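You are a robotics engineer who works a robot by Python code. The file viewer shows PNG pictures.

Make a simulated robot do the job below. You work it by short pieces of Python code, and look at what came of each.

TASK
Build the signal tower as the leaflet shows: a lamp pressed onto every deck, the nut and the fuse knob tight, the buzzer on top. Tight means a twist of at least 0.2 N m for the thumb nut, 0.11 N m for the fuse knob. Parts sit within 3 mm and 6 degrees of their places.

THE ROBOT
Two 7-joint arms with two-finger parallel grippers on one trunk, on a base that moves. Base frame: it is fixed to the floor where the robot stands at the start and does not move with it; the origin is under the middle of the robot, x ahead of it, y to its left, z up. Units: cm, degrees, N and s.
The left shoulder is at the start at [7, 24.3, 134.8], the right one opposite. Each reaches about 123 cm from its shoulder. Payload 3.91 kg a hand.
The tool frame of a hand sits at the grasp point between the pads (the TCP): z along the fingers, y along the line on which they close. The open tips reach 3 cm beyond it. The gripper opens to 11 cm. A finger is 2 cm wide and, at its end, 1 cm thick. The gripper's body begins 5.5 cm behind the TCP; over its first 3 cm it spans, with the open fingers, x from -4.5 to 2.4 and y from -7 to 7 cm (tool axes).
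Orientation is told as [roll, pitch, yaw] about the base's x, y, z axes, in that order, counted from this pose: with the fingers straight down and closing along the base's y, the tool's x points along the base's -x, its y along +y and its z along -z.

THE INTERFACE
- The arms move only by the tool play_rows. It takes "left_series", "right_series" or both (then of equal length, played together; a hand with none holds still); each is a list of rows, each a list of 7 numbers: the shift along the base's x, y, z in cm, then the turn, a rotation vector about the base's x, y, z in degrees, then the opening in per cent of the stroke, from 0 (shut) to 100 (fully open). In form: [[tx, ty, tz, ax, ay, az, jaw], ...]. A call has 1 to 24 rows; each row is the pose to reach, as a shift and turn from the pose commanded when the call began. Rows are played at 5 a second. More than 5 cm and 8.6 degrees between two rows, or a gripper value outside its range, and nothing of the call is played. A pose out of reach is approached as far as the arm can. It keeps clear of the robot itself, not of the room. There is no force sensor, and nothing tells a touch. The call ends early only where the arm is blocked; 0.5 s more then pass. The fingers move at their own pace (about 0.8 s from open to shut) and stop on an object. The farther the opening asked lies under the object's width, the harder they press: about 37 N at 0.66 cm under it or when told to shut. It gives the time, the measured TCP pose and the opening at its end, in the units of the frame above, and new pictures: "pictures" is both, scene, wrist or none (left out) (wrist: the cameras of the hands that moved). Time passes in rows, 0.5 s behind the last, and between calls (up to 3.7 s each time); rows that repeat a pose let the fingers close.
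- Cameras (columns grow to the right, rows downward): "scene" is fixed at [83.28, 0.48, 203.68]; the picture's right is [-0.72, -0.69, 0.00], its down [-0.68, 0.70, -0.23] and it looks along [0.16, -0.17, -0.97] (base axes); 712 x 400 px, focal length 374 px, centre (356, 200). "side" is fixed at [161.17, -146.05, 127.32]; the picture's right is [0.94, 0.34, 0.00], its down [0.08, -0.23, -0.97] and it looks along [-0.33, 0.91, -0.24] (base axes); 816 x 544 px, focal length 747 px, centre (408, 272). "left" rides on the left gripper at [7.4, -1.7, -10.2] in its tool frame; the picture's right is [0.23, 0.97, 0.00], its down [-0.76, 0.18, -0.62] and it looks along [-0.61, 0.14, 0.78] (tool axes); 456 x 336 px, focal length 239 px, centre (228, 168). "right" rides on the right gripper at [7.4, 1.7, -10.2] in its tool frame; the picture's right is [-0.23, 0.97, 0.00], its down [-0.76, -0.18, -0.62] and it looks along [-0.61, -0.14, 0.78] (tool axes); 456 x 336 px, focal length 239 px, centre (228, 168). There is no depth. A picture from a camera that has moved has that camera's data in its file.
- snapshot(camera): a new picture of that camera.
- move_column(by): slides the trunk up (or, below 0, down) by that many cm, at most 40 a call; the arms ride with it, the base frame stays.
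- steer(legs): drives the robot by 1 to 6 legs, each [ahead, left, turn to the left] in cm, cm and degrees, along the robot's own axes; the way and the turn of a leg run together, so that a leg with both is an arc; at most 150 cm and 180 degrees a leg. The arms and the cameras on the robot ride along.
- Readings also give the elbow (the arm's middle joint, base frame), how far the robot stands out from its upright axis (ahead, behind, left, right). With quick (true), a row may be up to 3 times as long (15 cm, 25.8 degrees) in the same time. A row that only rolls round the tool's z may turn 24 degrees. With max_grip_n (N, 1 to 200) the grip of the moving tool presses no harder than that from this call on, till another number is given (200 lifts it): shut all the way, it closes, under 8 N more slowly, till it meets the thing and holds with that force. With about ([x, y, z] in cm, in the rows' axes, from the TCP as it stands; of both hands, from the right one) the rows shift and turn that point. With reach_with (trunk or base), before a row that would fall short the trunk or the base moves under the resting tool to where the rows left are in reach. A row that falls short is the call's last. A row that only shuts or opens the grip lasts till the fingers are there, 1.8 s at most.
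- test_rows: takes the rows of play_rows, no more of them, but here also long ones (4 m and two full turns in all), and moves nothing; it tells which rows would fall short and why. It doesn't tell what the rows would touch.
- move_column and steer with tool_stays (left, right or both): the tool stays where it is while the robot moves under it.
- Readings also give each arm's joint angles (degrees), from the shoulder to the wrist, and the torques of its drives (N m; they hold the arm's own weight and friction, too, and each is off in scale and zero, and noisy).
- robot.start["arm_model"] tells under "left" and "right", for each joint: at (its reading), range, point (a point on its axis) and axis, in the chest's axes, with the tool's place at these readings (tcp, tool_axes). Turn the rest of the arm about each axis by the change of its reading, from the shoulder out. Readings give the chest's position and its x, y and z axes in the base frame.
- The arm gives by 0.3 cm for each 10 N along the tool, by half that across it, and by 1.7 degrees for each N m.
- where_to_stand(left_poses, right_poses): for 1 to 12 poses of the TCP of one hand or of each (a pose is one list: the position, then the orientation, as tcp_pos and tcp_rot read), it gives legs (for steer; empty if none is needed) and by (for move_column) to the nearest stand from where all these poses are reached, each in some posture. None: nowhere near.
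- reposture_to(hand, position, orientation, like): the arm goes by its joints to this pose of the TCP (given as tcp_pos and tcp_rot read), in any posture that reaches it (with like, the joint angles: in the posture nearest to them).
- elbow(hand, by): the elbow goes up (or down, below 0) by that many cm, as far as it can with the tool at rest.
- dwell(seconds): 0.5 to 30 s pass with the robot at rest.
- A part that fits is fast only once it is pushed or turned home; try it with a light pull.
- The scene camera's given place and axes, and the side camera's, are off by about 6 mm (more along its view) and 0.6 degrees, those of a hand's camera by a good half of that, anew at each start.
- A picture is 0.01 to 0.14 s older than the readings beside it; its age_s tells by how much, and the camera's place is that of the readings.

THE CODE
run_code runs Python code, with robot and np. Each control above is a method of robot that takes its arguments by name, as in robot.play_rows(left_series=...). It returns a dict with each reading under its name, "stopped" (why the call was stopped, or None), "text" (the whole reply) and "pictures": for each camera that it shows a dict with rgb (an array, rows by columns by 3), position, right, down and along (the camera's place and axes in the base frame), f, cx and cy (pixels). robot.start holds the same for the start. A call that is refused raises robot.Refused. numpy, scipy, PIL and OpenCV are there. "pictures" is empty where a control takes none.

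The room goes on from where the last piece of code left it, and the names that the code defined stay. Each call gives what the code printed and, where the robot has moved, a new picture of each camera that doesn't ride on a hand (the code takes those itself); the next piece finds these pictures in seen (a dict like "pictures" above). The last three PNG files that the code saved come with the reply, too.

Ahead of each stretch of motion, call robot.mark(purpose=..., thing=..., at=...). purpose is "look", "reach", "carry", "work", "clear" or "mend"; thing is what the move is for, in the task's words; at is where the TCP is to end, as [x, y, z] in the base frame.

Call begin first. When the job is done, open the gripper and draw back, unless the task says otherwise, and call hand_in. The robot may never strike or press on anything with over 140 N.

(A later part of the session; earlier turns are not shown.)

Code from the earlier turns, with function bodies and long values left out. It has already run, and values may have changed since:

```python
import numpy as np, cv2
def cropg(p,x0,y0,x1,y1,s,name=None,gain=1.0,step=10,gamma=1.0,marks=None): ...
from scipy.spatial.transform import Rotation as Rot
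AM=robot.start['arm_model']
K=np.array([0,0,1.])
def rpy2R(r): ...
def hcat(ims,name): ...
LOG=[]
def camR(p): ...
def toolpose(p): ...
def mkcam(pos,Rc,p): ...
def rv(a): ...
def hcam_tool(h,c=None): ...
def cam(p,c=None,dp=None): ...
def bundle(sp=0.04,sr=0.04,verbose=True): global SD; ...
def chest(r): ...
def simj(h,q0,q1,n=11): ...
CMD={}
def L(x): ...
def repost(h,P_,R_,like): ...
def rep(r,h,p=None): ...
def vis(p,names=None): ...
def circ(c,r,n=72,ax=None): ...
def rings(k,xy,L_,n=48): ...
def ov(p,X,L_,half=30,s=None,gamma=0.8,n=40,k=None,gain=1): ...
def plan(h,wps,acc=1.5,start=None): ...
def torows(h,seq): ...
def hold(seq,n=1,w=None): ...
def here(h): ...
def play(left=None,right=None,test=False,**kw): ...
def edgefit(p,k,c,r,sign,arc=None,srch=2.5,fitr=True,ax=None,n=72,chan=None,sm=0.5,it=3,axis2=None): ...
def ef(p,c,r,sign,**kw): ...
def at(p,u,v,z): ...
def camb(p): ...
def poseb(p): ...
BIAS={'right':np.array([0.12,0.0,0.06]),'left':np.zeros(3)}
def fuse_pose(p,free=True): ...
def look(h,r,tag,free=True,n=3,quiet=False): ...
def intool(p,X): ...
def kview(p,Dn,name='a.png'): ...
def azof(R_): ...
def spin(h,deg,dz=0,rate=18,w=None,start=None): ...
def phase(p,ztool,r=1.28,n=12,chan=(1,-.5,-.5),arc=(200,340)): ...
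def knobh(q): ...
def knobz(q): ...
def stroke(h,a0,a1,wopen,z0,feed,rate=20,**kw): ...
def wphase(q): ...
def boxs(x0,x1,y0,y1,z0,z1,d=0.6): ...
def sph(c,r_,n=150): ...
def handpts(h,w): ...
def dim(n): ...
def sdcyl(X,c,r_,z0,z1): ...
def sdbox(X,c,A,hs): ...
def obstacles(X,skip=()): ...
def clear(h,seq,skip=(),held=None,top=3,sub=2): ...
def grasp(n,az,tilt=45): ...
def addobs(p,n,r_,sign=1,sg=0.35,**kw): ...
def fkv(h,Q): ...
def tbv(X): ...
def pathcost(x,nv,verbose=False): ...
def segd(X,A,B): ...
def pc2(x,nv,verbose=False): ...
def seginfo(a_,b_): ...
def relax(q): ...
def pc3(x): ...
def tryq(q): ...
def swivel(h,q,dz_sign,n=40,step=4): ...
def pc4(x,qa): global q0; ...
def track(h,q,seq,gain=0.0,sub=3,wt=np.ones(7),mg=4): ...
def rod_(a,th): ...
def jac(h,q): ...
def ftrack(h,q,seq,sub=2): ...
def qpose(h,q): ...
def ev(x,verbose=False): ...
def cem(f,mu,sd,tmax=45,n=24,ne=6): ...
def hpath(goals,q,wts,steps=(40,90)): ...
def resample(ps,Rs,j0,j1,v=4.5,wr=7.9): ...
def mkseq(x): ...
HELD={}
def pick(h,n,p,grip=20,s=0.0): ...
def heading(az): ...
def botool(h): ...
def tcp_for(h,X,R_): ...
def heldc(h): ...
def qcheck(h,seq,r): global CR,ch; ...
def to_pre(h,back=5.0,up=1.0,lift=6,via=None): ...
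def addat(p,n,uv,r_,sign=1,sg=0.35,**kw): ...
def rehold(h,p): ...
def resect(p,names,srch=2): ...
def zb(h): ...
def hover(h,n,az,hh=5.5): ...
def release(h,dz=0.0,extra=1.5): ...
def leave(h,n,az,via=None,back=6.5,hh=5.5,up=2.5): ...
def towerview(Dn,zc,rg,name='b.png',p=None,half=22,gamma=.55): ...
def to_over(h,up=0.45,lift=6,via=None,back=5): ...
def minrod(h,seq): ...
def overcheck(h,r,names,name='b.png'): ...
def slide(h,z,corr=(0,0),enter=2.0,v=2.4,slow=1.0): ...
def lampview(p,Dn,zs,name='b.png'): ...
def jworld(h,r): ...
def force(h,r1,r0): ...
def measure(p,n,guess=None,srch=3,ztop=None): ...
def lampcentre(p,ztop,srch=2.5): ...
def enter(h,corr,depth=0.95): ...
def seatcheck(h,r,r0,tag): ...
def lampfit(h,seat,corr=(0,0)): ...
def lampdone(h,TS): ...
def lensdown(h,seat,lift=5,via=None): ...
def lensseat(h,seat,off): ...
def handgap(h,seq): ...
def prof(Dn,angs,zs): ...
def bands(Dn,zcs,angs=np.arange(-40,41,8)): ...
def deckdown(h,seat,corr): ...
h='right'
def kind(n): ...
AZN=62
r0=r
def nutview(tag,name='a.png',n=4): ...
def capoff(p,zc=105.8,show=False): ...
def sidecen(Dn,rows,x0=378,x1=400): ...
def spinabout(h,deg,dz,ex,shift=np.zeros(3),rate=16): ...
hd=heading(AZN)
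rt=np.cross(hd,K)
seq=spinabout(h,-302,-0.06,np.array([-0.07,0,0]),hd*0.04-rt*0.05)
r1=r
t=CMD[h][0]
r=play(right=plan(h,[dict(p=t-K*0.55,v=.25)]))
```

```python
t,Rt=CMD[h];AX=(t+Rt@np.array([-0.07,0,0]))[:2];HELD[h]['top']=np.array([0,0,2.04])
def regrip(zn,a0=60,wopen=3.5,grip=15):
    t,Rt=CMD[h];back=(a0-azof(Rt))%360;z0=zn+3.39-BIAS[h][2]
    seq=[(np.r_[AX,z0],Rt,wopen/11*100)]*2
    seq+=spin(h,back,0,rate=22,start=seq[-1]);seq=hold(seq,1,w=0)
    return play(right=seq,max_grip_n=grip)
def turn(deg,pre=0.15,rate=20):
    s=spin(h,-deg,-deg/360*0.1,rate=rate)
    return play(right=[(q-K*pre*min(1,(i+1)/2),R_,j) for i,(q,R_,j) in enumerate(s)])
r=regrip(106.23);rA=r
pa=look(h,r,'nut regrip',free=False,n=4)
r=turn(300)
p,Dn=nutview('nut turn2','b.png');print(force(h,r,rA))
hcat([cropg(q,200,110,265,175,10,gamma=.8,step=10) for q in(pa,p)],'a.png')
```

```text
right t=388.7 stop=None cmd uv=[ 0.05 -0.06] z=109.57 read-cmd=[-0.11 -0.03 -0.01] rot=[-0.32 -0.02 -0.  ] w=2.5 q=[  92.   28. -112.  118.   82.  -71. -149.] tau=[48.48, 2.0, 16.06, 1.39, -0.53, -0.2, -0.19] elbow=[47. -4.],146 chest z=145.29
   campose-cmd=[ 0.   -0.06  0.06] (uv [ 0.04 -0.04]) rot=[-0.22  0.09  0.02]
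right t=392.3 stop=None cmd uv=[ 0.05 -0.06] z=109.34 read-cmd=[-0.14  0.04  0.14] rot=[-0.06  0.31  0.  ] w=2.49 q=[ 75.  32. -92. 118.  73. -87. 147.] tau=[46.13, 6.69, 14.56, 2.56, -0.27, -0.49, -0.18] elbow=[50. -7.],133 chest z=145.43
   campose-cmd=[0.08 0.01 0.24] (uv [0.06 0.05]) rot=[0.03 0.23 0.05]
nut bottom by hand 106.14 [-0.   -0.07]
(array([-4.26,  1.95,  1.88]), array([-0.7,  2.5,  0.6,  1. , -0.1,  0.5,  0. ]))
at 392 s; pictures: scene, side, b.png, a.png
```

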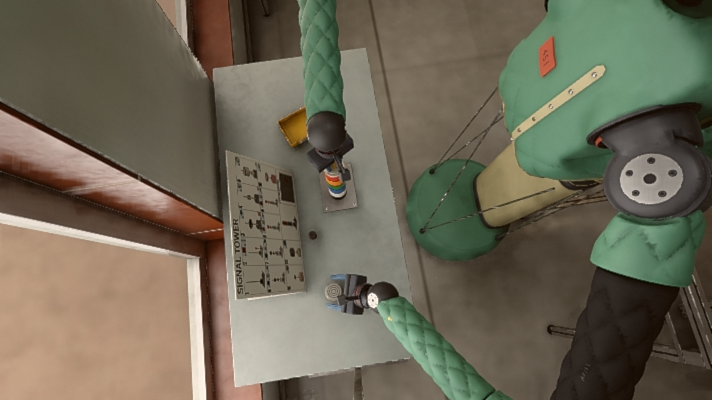

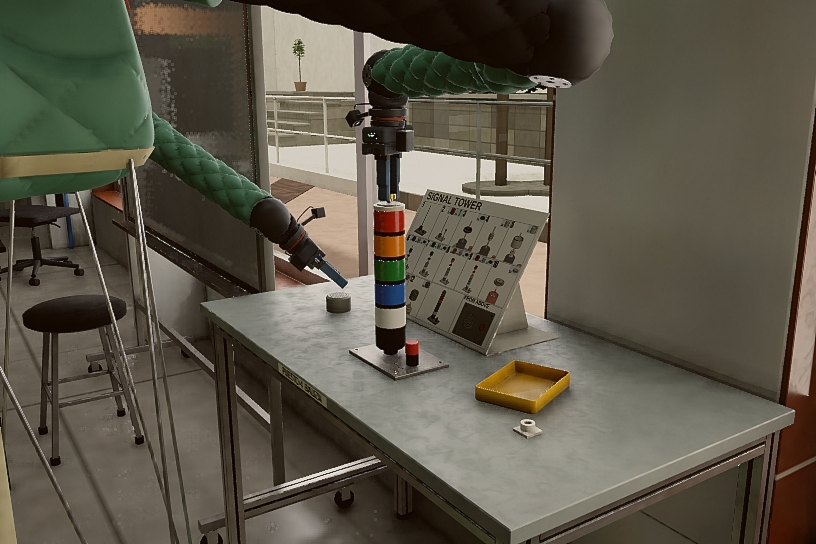

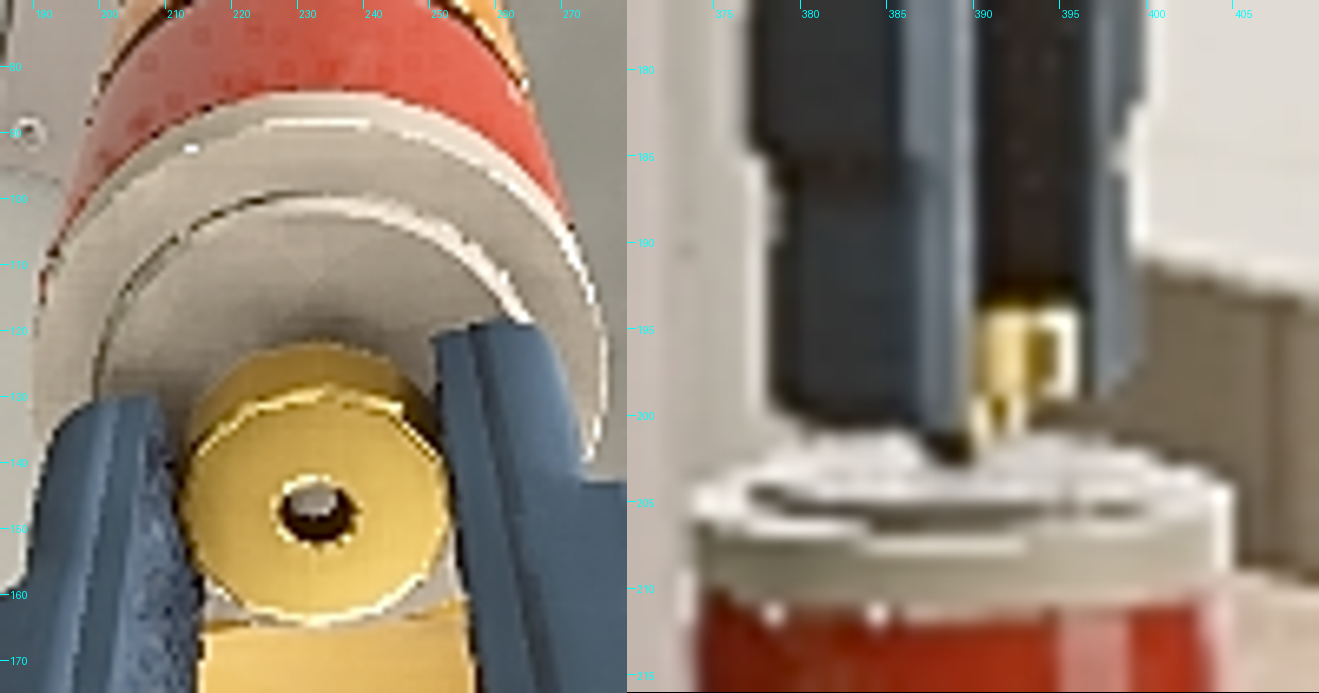

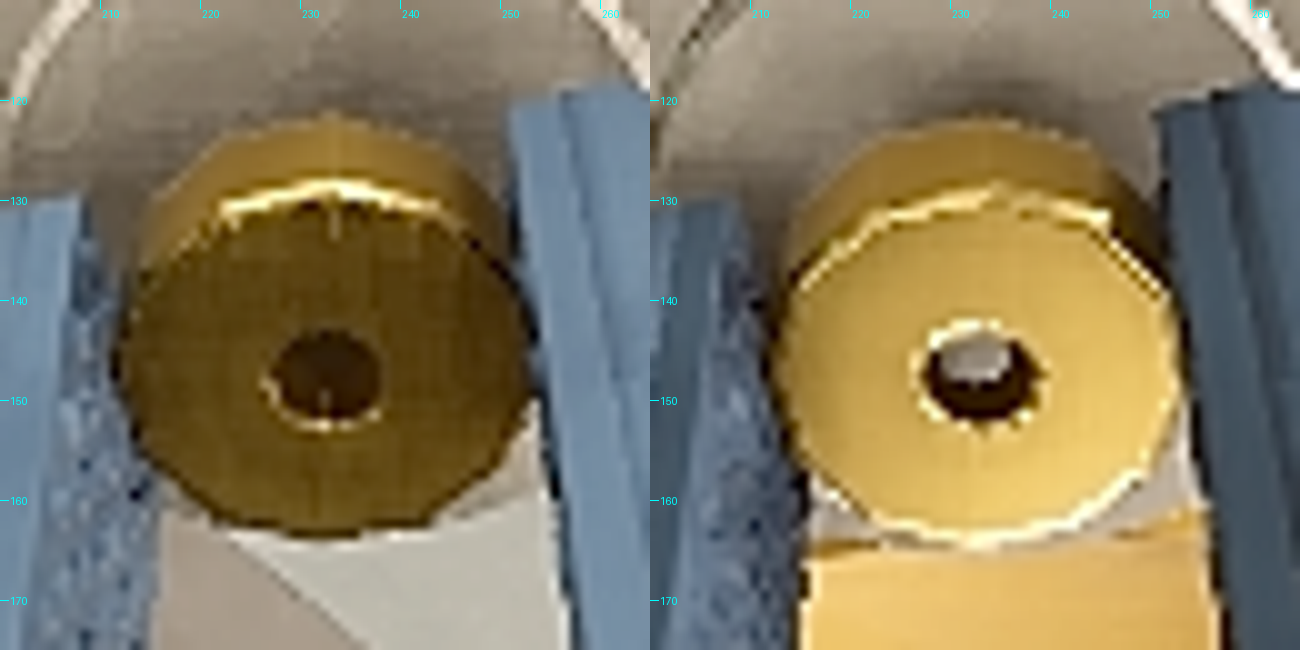

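```python
zn=106.14;PS=[]
for i in range(2):
    r=regrip(zn);rA=r
    if r['stopped']: break
    r=turn(300,pre=0.1)
    if r['stopped']: break
    p,Dn=nutview('nut turn','b.png');PS.append(p)
    t,Rt=p['pose'];lag=np.degrees(Rot.from_matrix(Rt@CMD[h][1].T).as_rotvec())[2];zn-=0.083
    print('lag %.2f'%lag,'J7',r['right_joint torques'][6])
    if lag>0.4: break
hcat([cropg(q,200,110,265,175,10,gamma=.8,step=10) for q in PS],'a.png')
```

```text
right t=400.7 stop=None cmd uv=[ 0.05 -0.06] z=109.30 read-cmd=[-0.04 -0.04  0.13] rot=[ 0.   0.  -0.3] w=2.49 q=[ 75.  32. -92. 118.  73. -87. 147.] tau=[45.39, 4.25, 13.89, 5.4, 0.73, -0.61, -0.17] elbow=[50. -7.],133 chest z=145.35
   campose-cmd=[ 0.2  -0.11  0.22] (uv [0.23 0.03]) rot=[-0.12 -0.01 -0.28]
nut bottom by hand 106.08 [ 0.16 -0.08]
lag -0.28 J7 -0.17
right t=409.4 stop=None cmd uv=[ 0.05 -0.06] z=109.21 read-cmd=[-0.09 -0.06  0.23] rot=[-0.22 -0.17 -0.4 ] w=2.49 q=[ 75.  32. -92. 118.  73. -87. 147.] tau=[44.62, 5.22, 13.61, 4.0, 0.25, -0.43, -0.15] elbow=[50. -7.],133 chest z=145.13
   campose-cmd=[ 0.05 -0.03  0.07] (uv [0.05 0.  ]) rot=[-0.17 -0.   -0.27]
nut bottom by hand 105.97 [ 0.06 -0.12]
lag -0.27 J7 -0.15
at 409 s; pictures: scene, side, b.png, a.png
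```

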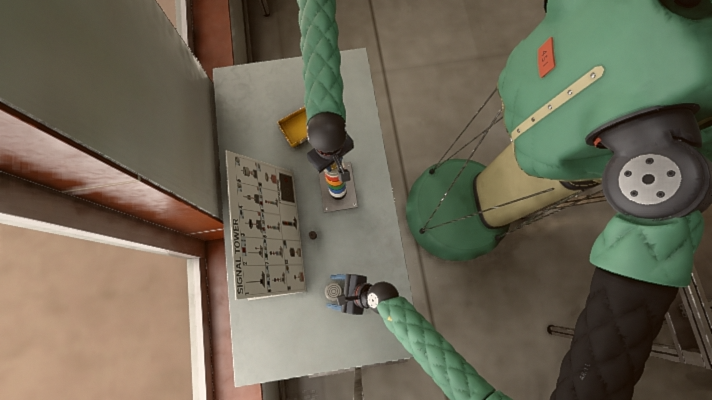

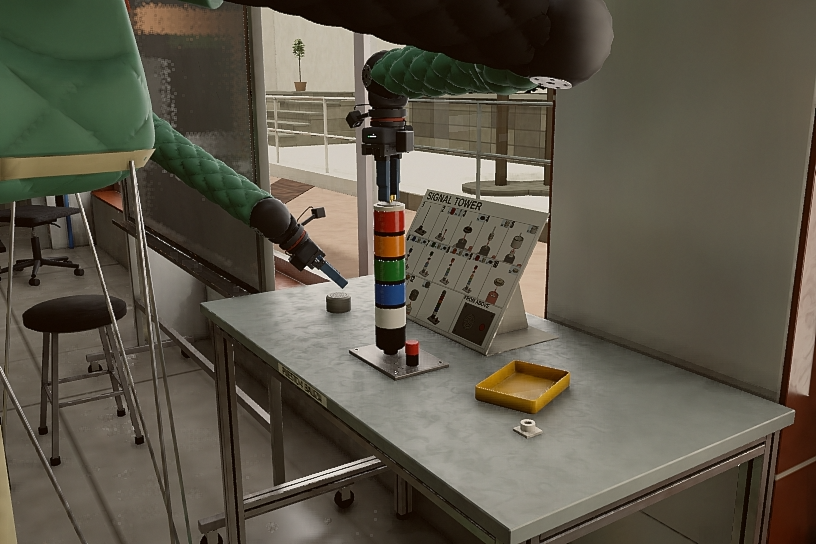

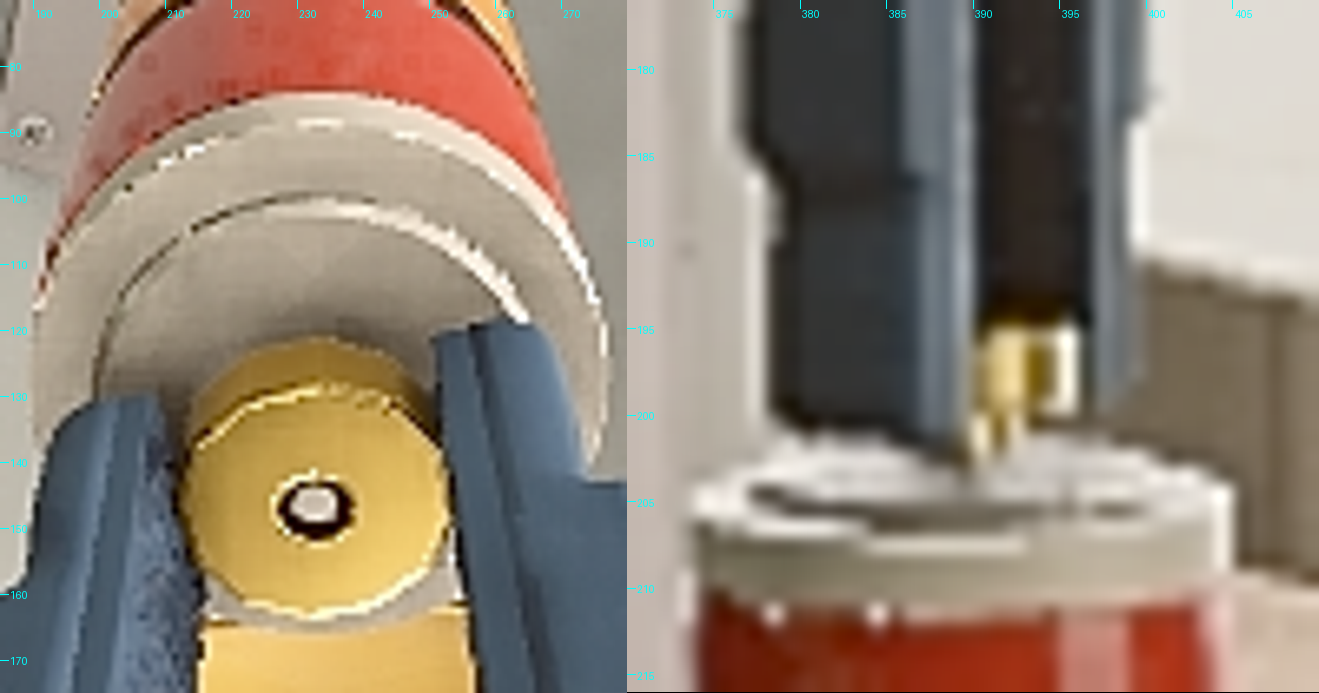

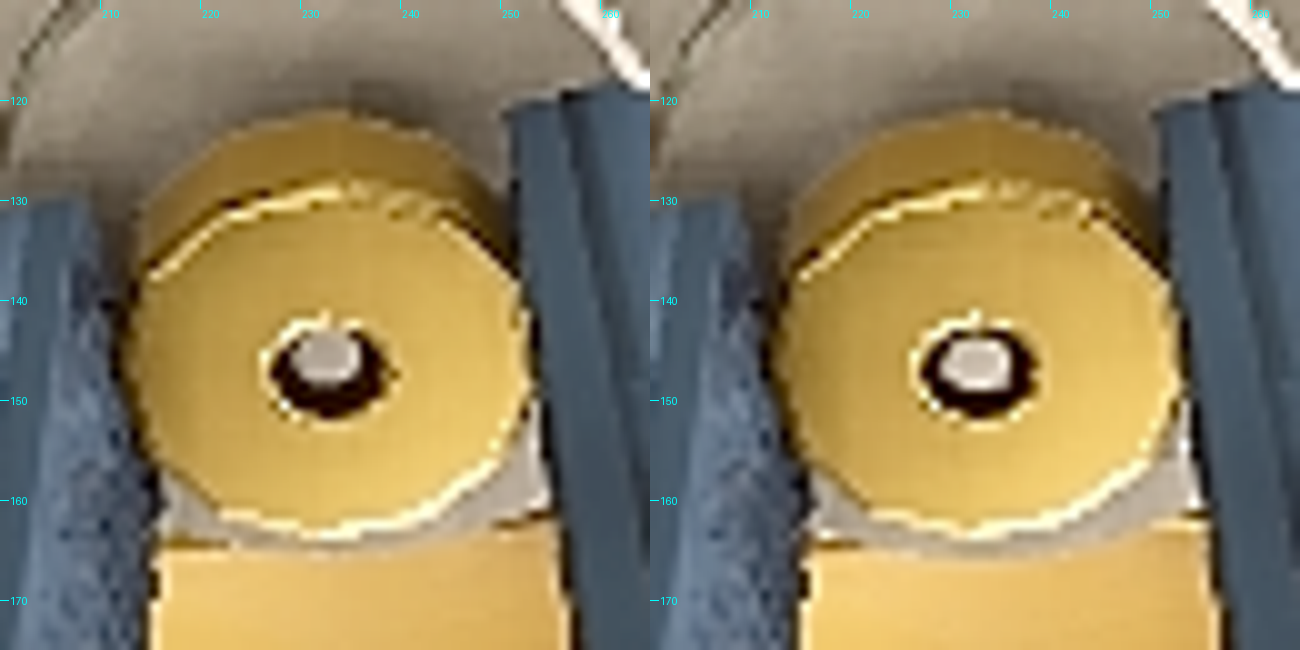

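```python
def nutstate(tag):
    p,Dn=nutview(tag,'b.png');PS.append(p);r=LOG[-1]
    lag=np.degrees(Rot.from_matrix(p['pose'][1]@CMD[h][1].T).as_rotvec())[2]
    print('>>> az %.0f lag %.2f'%(azof(CMD[h][1]),lag),'J7',r['right_joint torques'][6],'w',r['right_width']);return lag,r['right_joint torques'][6]
PS=[]
r=regrip(105.95,grip=18)
r=turn(165,pre=0.05)
lag,tq=nutstate('nut turn5a')
if lag<0.35 and abs(tq+0.17)<0.25:
    r=turn(135,pre=0.0);lag,tq=nutstate('nut turn5b')
hcat([cropg(q,200,110,265,175,10,gamma=.8,step=10) for q in PS],'a.png')
```

```text
right t=416.8 stop=None cmd uv=[ 0.05 -0.06] z=109.19 read-cmd=[-0.1  -0.06  0.22] rot=[ 0.18  0.26 -0.1 ] w=2.49 q=[  84.   31. -103.  118.   78.  -78.   14.] tau=[47.2, 7.31, 15.89, 2.32, -0.11, -0.94, -0.14] elbow=[49. -6.],139 chest z=144.94
   campose-cmd=[ 0.07 -0.    0.21] (uv [0.06 0.04]) rot=[ 0.28  0.33 -0.02]
nut bottom by hand 106.02 [ 0.03 -0.09]
>>> az -105 lag -0.02 J7 -0.14 w 2.49
right t=418.8 stop=None cmd uv=[ 0.05 -0.06] z=109.16 read-cmd=[-0.03 -0.06  0.03] rot=[ 0.19 -0.13 -0.1 ] w=2.49 q=[ 75.  32. -92. 118.  73. -87. 147.] tau=[44.81, 6.23, 12.92, 5.08, 0.29, -0.66, 0.06] elbow=[50. -7.],133 chest z=145.15
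   campose-cmd=[ 0.06 -0.08  0.32] (uv [ 0.1  -0.03]) rot=[ 0.07  0.02 -0.  ]
nut bottom by hand 105.94 [ 0.1 -0.1]
>>> az 120 lag -0.00 J7 0.06 w 2.49
at 419 s; pictures: scene, side, b.png, a.png
```

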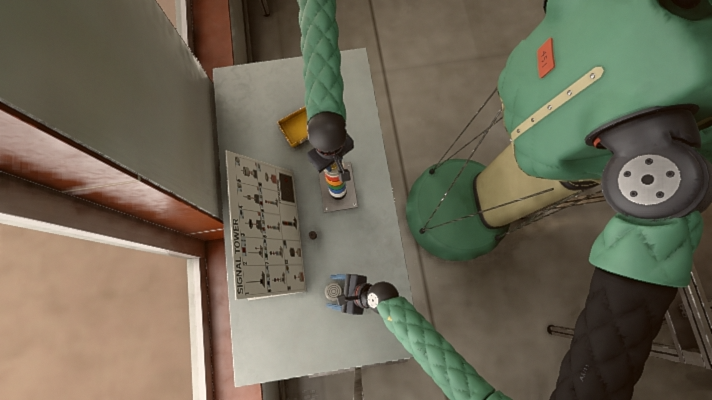

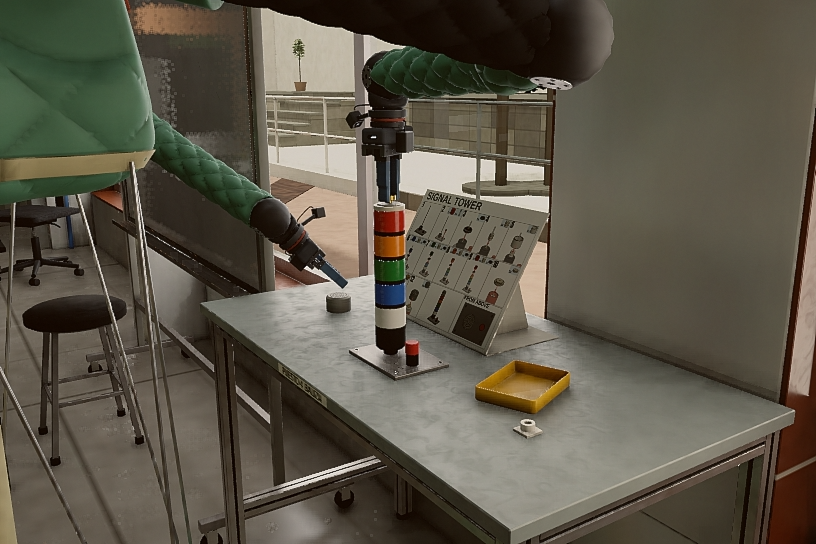

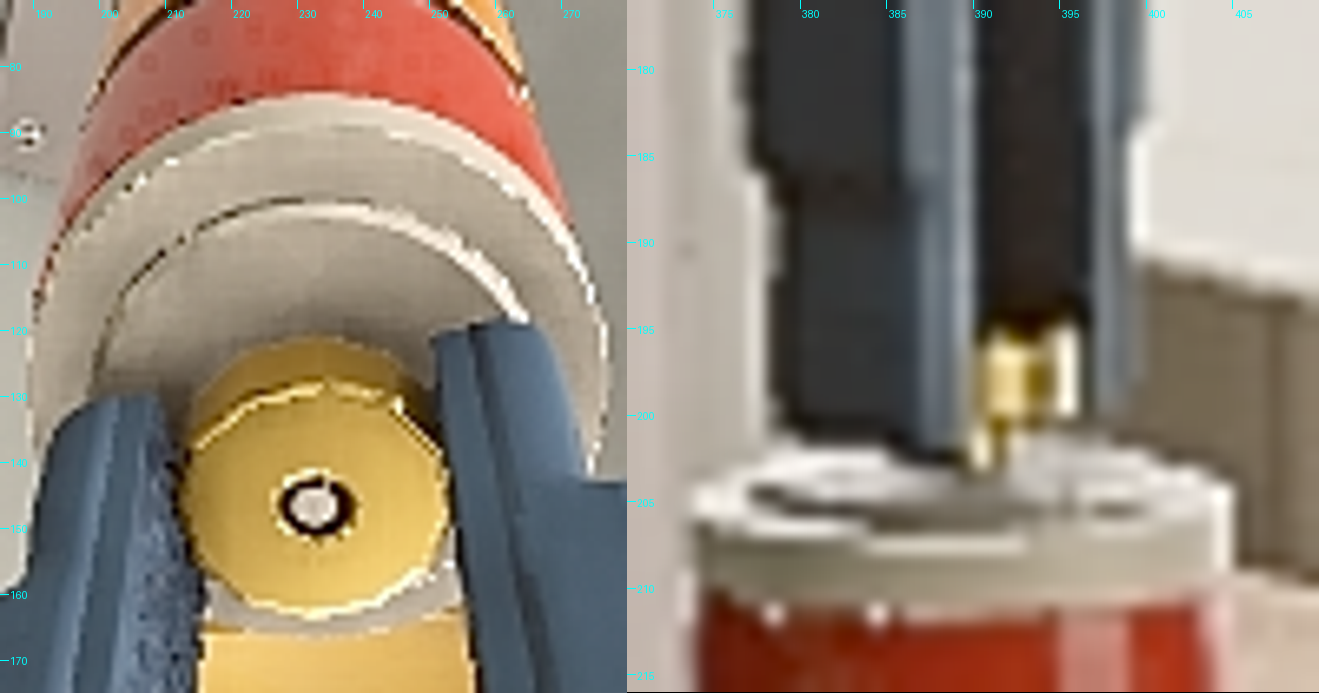

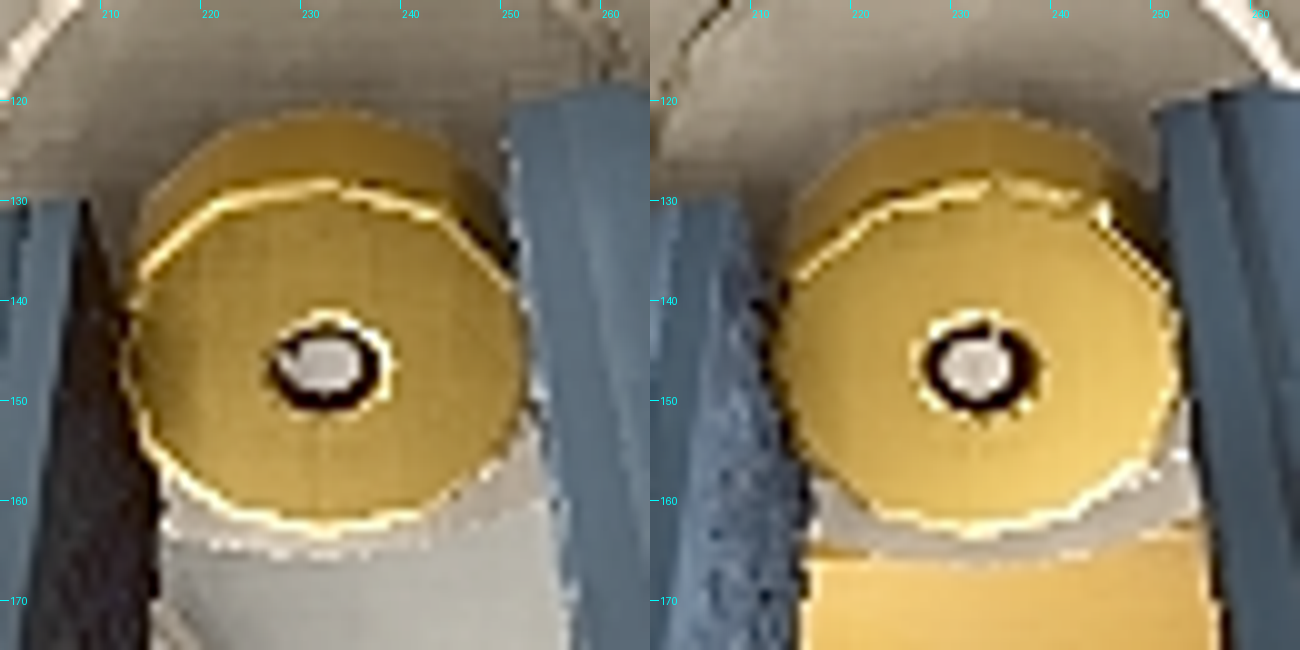

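```python
PS=[]
r=regrip(105.88,grip=18)
lag0,tq0=nutstate('nut regrip6')
r=turn(105,pre=0.03,rate=16)
lag,tq=nutstate('nut turn6a')
hcat([cropg(q,200,110,265,175,10,gamma=.8,step=10) for q in PS],'a.png')
```

```text
right t=423.9 stop=None cmd uv=[ 0.05 -0.06] z=109.22 read-cmd=[-0.03 -0.08 -0.03] rot=[-0.04  0.09  0.2 ] w=2.49 q=[  92.   28. -112.  118.   81.  -70. -150.] tau=[47.64, 5.71, 13.89, 0.28, -0.37, -0.64, -0.19] elbow=[48. -4.],146 chest z=145.59
   campose-cmd=[ 0.13 -0.08  0.12] (uv [0.16 0.01]) rot=[-0.08  0.17  0.42]
nut bottom by hand 105.87 [ 0.13 -0.1 ]
>>> az 60 lag 0.42 J7 -0.19 w 2.49
right t=426.0 stop=None cmd uv=[ 0.05 -0.06] z=109.16 read-cmd=[-0.07 -0.06 -0.  ] rot=[-0.04  0.3  -0.1 ] w=2.44 q=[  88.   30. -107.  118.   79.  -75.  -45.] tau=[47.32, 3.96, 15.65, 1.88, -0.25, -0.39, -0.16] elbow=[49. -5.],143 chest z=144.99
   campose-cmd=[ 0.04 -0.11  0.16] (uv [ 0.1  -0.07]) rot=[0.02 0.28 0.12]
nut bottom by hand 105.85 [ 0.07 -0.15]
>>> az -45 lag 0.12 J7 -0.16 w 2.44
at 426 s; pictures: scene, side, b.png, a.png
```

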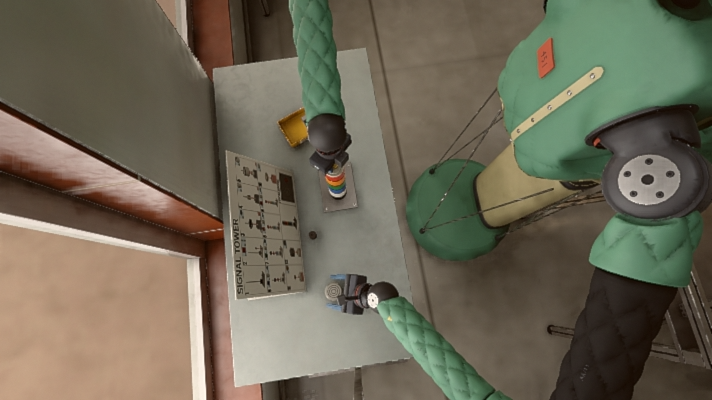

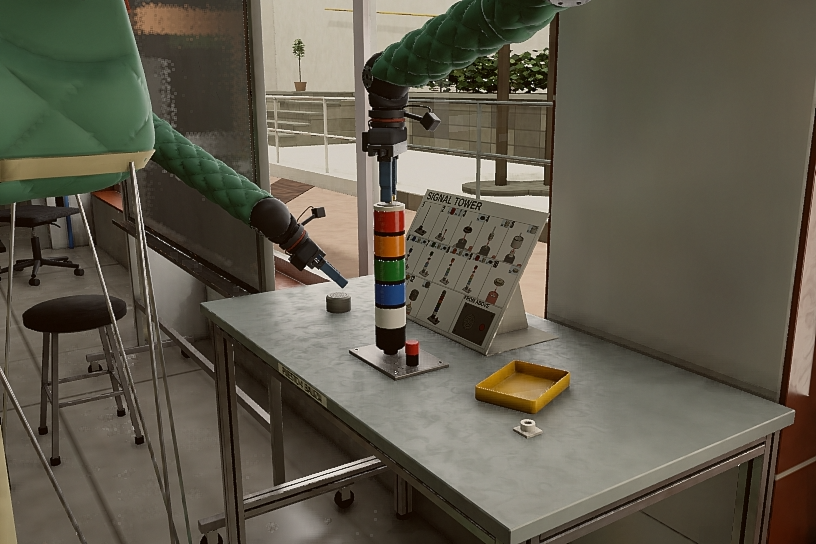

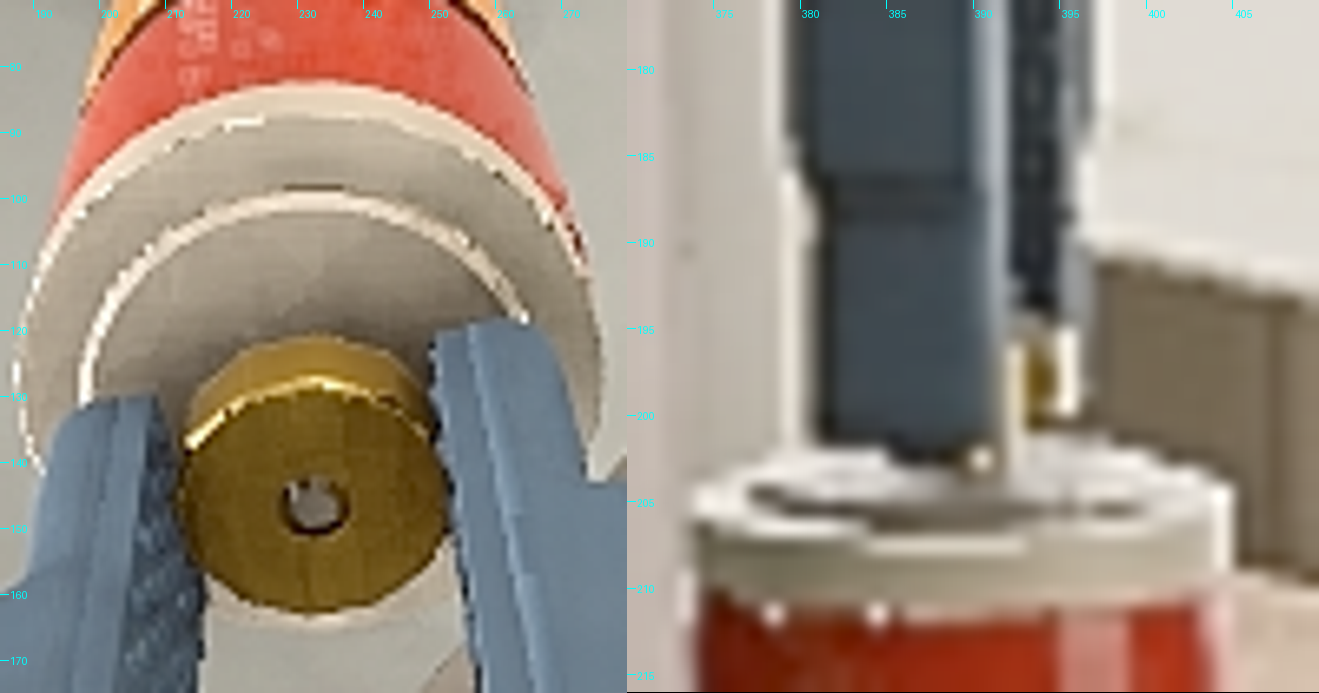

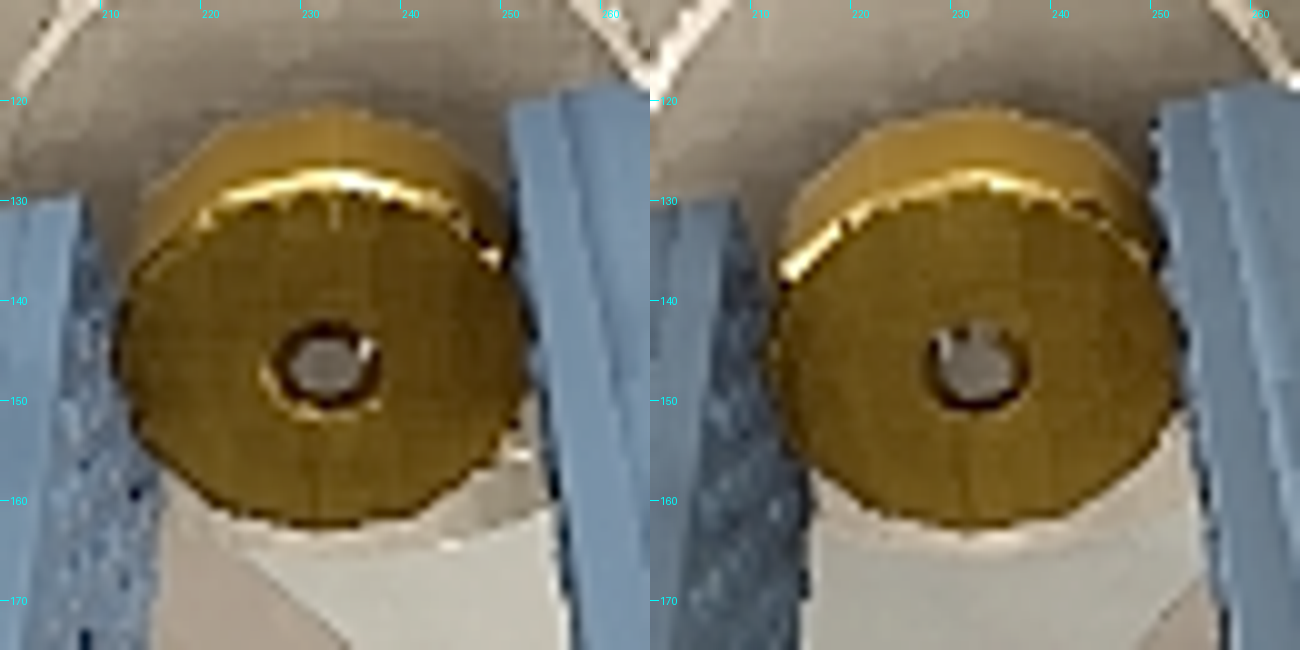

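```python
PS=PS[-1:]
r=turn(195,pre=0.0,rate=18)
lag,tq=nutstate('nut turn6b')
hcat([cropg(q,200,110,265,175,10,gamma=.8,step=10) for q in PS],'a.png')
```

```text
right t=428.7 stop=None cmd uv=[ 0.05 -0.06] z=109.11 read-cmd=[ 0.01 -0.08  0.16] rot=[ 0.   0.  -0.3] w=2.44 q=[ 75.  32. -92. 118.  73. -87. 147.] tau=[46.24, 6.47, 14.27, 4.88, 0.64, -1.01, -0.6] elbow=[50. -7.],132 chest z=145.4
   campose-cmd=[ 0.26 -0.02  0.17] (uv [0.22 0.14]) rot=[ 0.03 -0.07 -0.23]
nut bottom by hand 105.88 [ 0.19 -0.01]
>>> az 120 lag -0.23 J7 -0.6 w 2.44
at 429 s; pictures: scene, side, b.png, a.png
```

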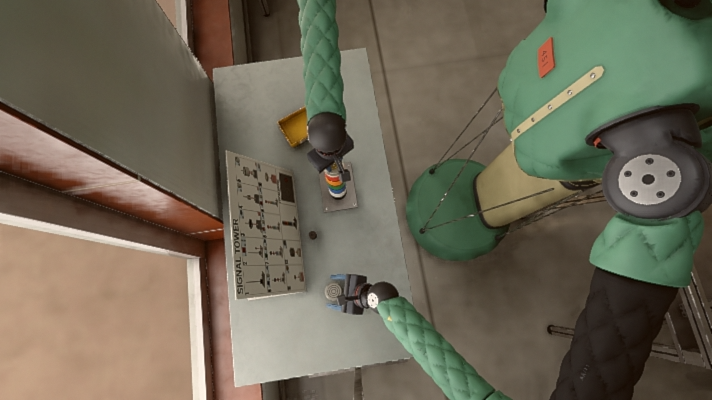

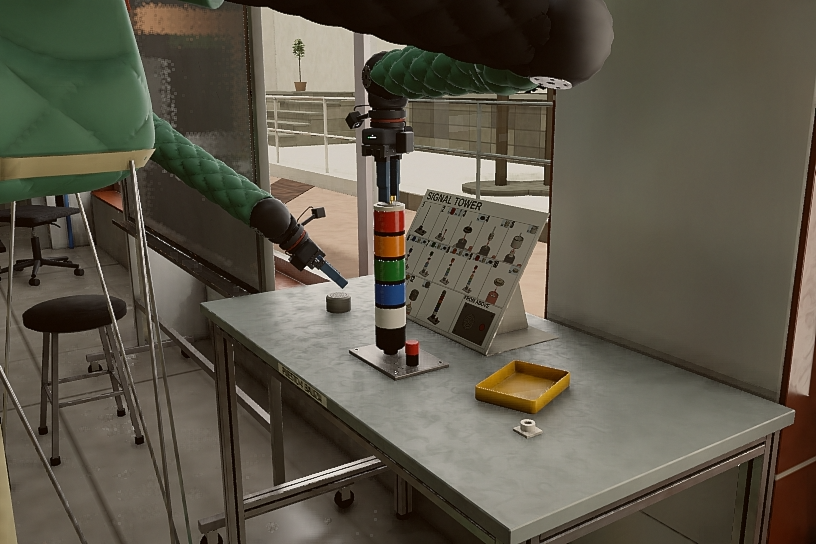

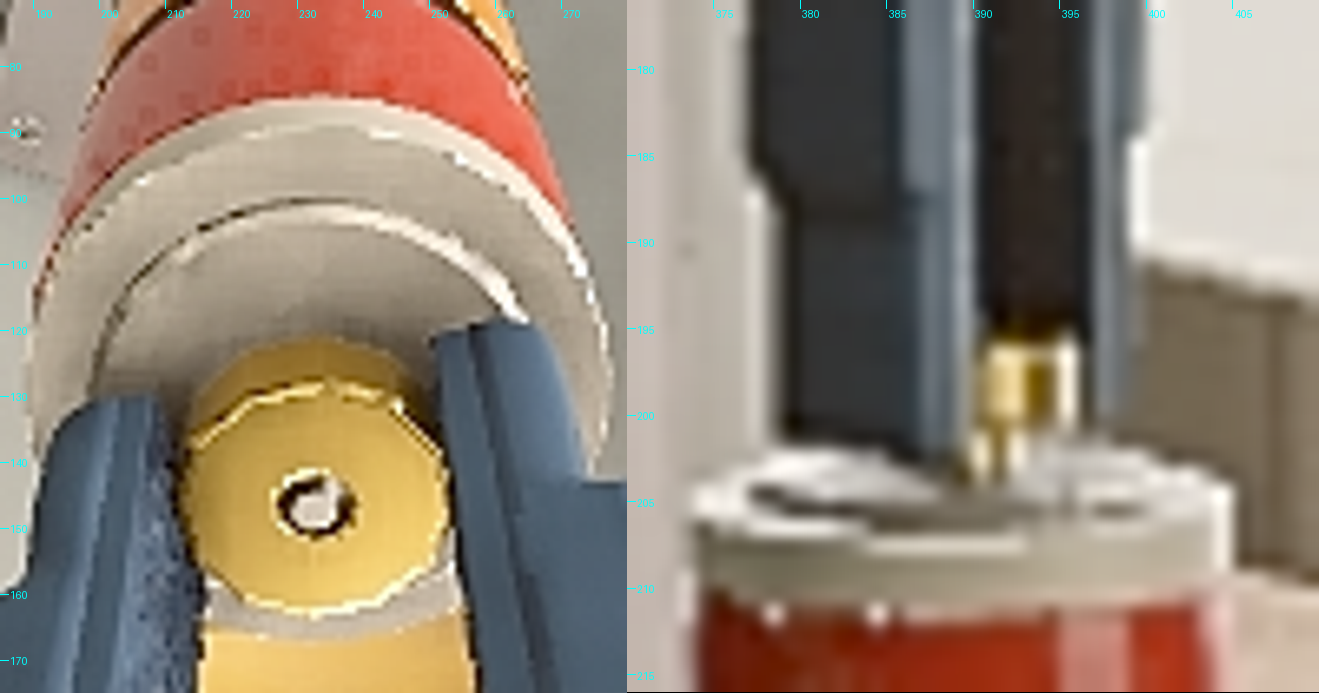

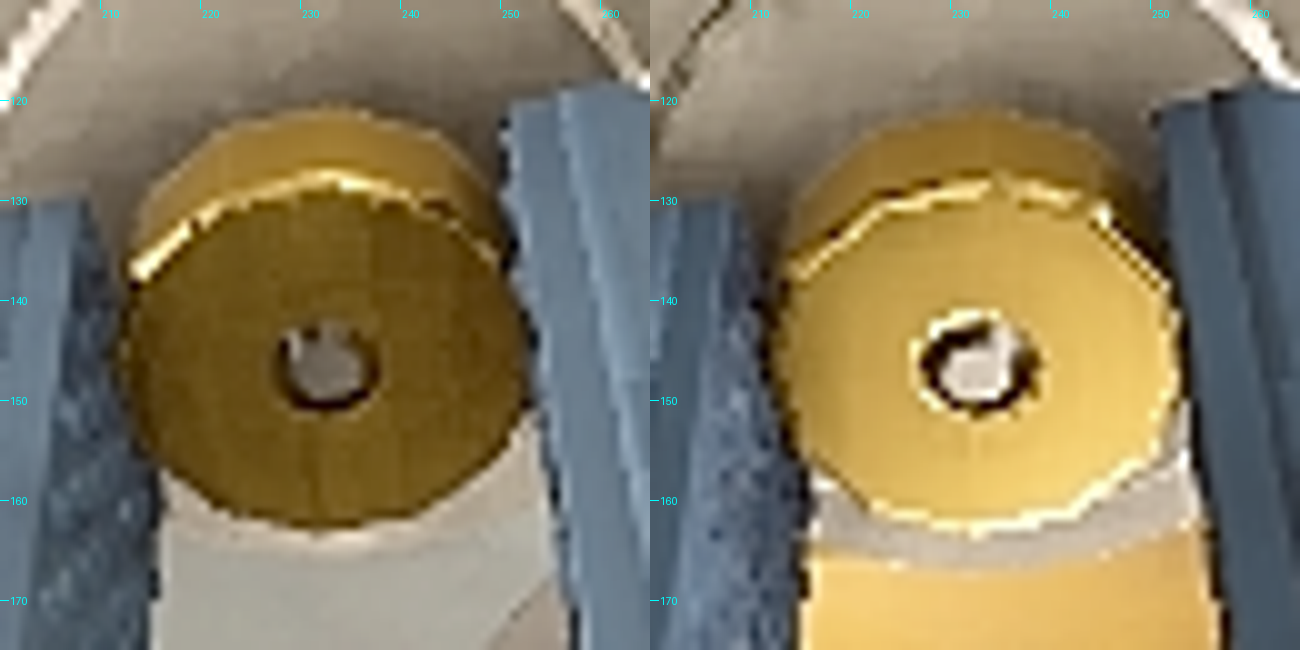

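```python
for i,x in enumerate(LOG):
    R_=rpy2R(x['right_tcp_rot'])
    if R_[2,2]<-0.99 and x['right_width']<3 and x['right_width']>2:
        print(i,x['time_s'],'az %.2f'%azof(R_),'z',x['right_tcp_pos'][2],'w',x['right_width'],'q7',x['right_joint angles'][6],'tau7',x['right_joint torques'][6])
print(AM['right']['axis'][6],AM['right']['tool_axes'] if 'tool_axes' in AM['right'] else None)
```

```text
8 29.0 az -31.20 z 82.55 w 2.4 q7 -78.5 tau7 0.1
10 35.3 az 45.00 z 79.29 w 2.48 q7 -139.4 tau7 -0.1
11 37.5 az 45.00 z 85.98 w 2.48 q7 -147.4 tau7 -0.25
12 38.8 az 45.00 z 82.55 w 2.51 q7 -148.2 tau7 0.35
13 40.9 az -74.70 z 82.57 w 2.52 q7 -39.0 tau7 -0.16
14 42.9 az 165.00 z 82.53 w 2.52 q7 63.9 tau7 -0.42
16 49.1 az -60.30 z 82.44 w 2.58 q7 -51.8 tau7 -0.26
17 51.5 az 164.80 z 82.51 w 2.51 q7 64.3 tau7 0.13
19 58.2 az -60.20 z 82.19 w 2.49 q7 -51.8 tau7 -0.06
20 60.4 az 164.80 z 82.34 w 2.49 q7 64.9 tau7 -0.11
21 65.1 az 45.00 z 82.34 w 2.5 q7 -148.1 tau7 0.14
22 68.3 az 150.00 z 82.32 w 2.5 q7 77.0 tau7 -0.07
23 73.2 az 44.90 z 82.14 w 2.55 q7 -147.6 tau7 -0.02
24 76.4 az 150.10 z 82.19 w 2.58 q7 77.4 tau7 0.02
25 77.4 az 137.30 z 82.18 w 2.58 q7 87.3 tau7 0.04
26 82.3 az 45.00 z 82.29 w 2.49 q7 -147.5 tau7 -0.08
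27 84.1 az 2.60 z 82.28 w 2.5 q7 -108.5 tau7 0.37
140 371.9 az -9.90 z 79.38 w 2.5 q7 -136.1 tau7 -0.1
141 377.0 az 61.90 z 111.11 w 2.49 q7 -151.5 tau7 -0.15
142 377.9 az 61.90 z 110.48 w 2.49 q7 -151.5 tau7 -0.05
143 382.3 az 119.80 z 110.23 w 2.49 q7 148.0 tau7 -0.19
144 383.0 az 120.00 z 109.85 w 2.49 q7 147.8 tau7 -0.15
145 383.8 az 120.00 z 109.57 w 2.49 q7 147.7 tau7 -0.02
146 388.7 az 60.00 z 109.56 w 2.5 q7 -149.3 tau7 -0.19
147 392.3 az 120.00 z 109.48 w 2.49 q7 146.8 tau7 -0.18
148 397.1 az 60.10 z 109.59 w 2.5 q7 -149.3 tau7 0.03
149 400.7 az 119.70 z 109.43 w 2.49 q7 147.3 tau7 -0.17
150 405.8 az 59.80 z 109.44 w 2.49 q7 -149.1 tau7 0.1
151 409.4 az 119.60 z 109.44 w 2.49 q7 147.4 tau7 -0.15
152 414.4 az 60.00 z 109.46 w 2.5 q7 -149.2 tau7 -0.02
153 416.8 az -105.10 z 109.41 w 2.49 q7 14.3 tau7 -0.14
154 418.8 az 119.90 z 109.19 w 2.49 q7 147.2 tau7 0.06
155 423.9 az 60.20 z 109.19 w 2.49 q7 -149.5 tau7 -0.19
156 426.0 az -45.10 z 109.16 w 2.44 q7 -45.1 tau7 -0.16
157 428.7 az 119.70 z 109.27 w 2.44 q7 147.4 tau7 -0.6
[0.0193, -0.0067, -0.9998] [[-0.9998, -0.0003, -0.0193], [-0.0002, 1.0, -0.0067], [0.0193, -0.0067, -0.9998]]
at 429 s; pictures: none, as the robot has not moved
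```

```python
PS=[]
r=regrip(105.82,grip=18)
lag0,tq0=nutstate('nut regrip7')
r=turn(105,pre=0.02,rate=16)
lag,tq=nutstate('nut turn7a')
hcat([cropg(q,200,110,265,175,10,gamma=.8,step=10) for q in PS],'a.png')
```

```text
right t=433.6 stop=None cmd uv=[ 0.05 -0.06] z=109.16 read-cmd=[-0.06 -0.05  0.11] rot=[-0.08  0.18  0.4 ] w=2.46 q=[  92.   28. -112.  118.   81.  -70. -150.] tau=[47.83, 2.64, 16.67, 0.23, -0.16, -0.21, -0.05] elbow=[47. -4.],146 chest z=145.41
   campose-cmd=[ 0.1  -0.14  0.03] (uv [ 0.16 -0.05]) rot=[-0.04  0.15  0.18]
nut bottom by hand 105.84 [ 0.12 -0.13]
>>> az 60 lag 0.18 J7 -0.05 w 2.46
right t=435.7 stop=None cmd uv=[ 0.05 -0.06] z=109.11 read-cmd=[0.06 0.06 0.3 ] rot=[ 0.13 -0.18  0.5 ] w=2.5 q=[  88.   30. -107.  118.   79.  -75.  -45.] tau=[45.72, 3.35, 15.02, 3.55, 0.69, 0.54, -0.01] elbow=[49. -5.],142 chest z=145.2
   campose-cmd=[ 0.14 -0.05  0.15] (uv [0.14 0.04]) rot=[ 0.14 -0.14  0.4 ]
nut bottom by hand 105.95 [0.13 0.02]
>>> az -45 lag 0.40 J7 -0.01 w 2.5
at 436 s; pictures: scene, side, b.png, a.png
```

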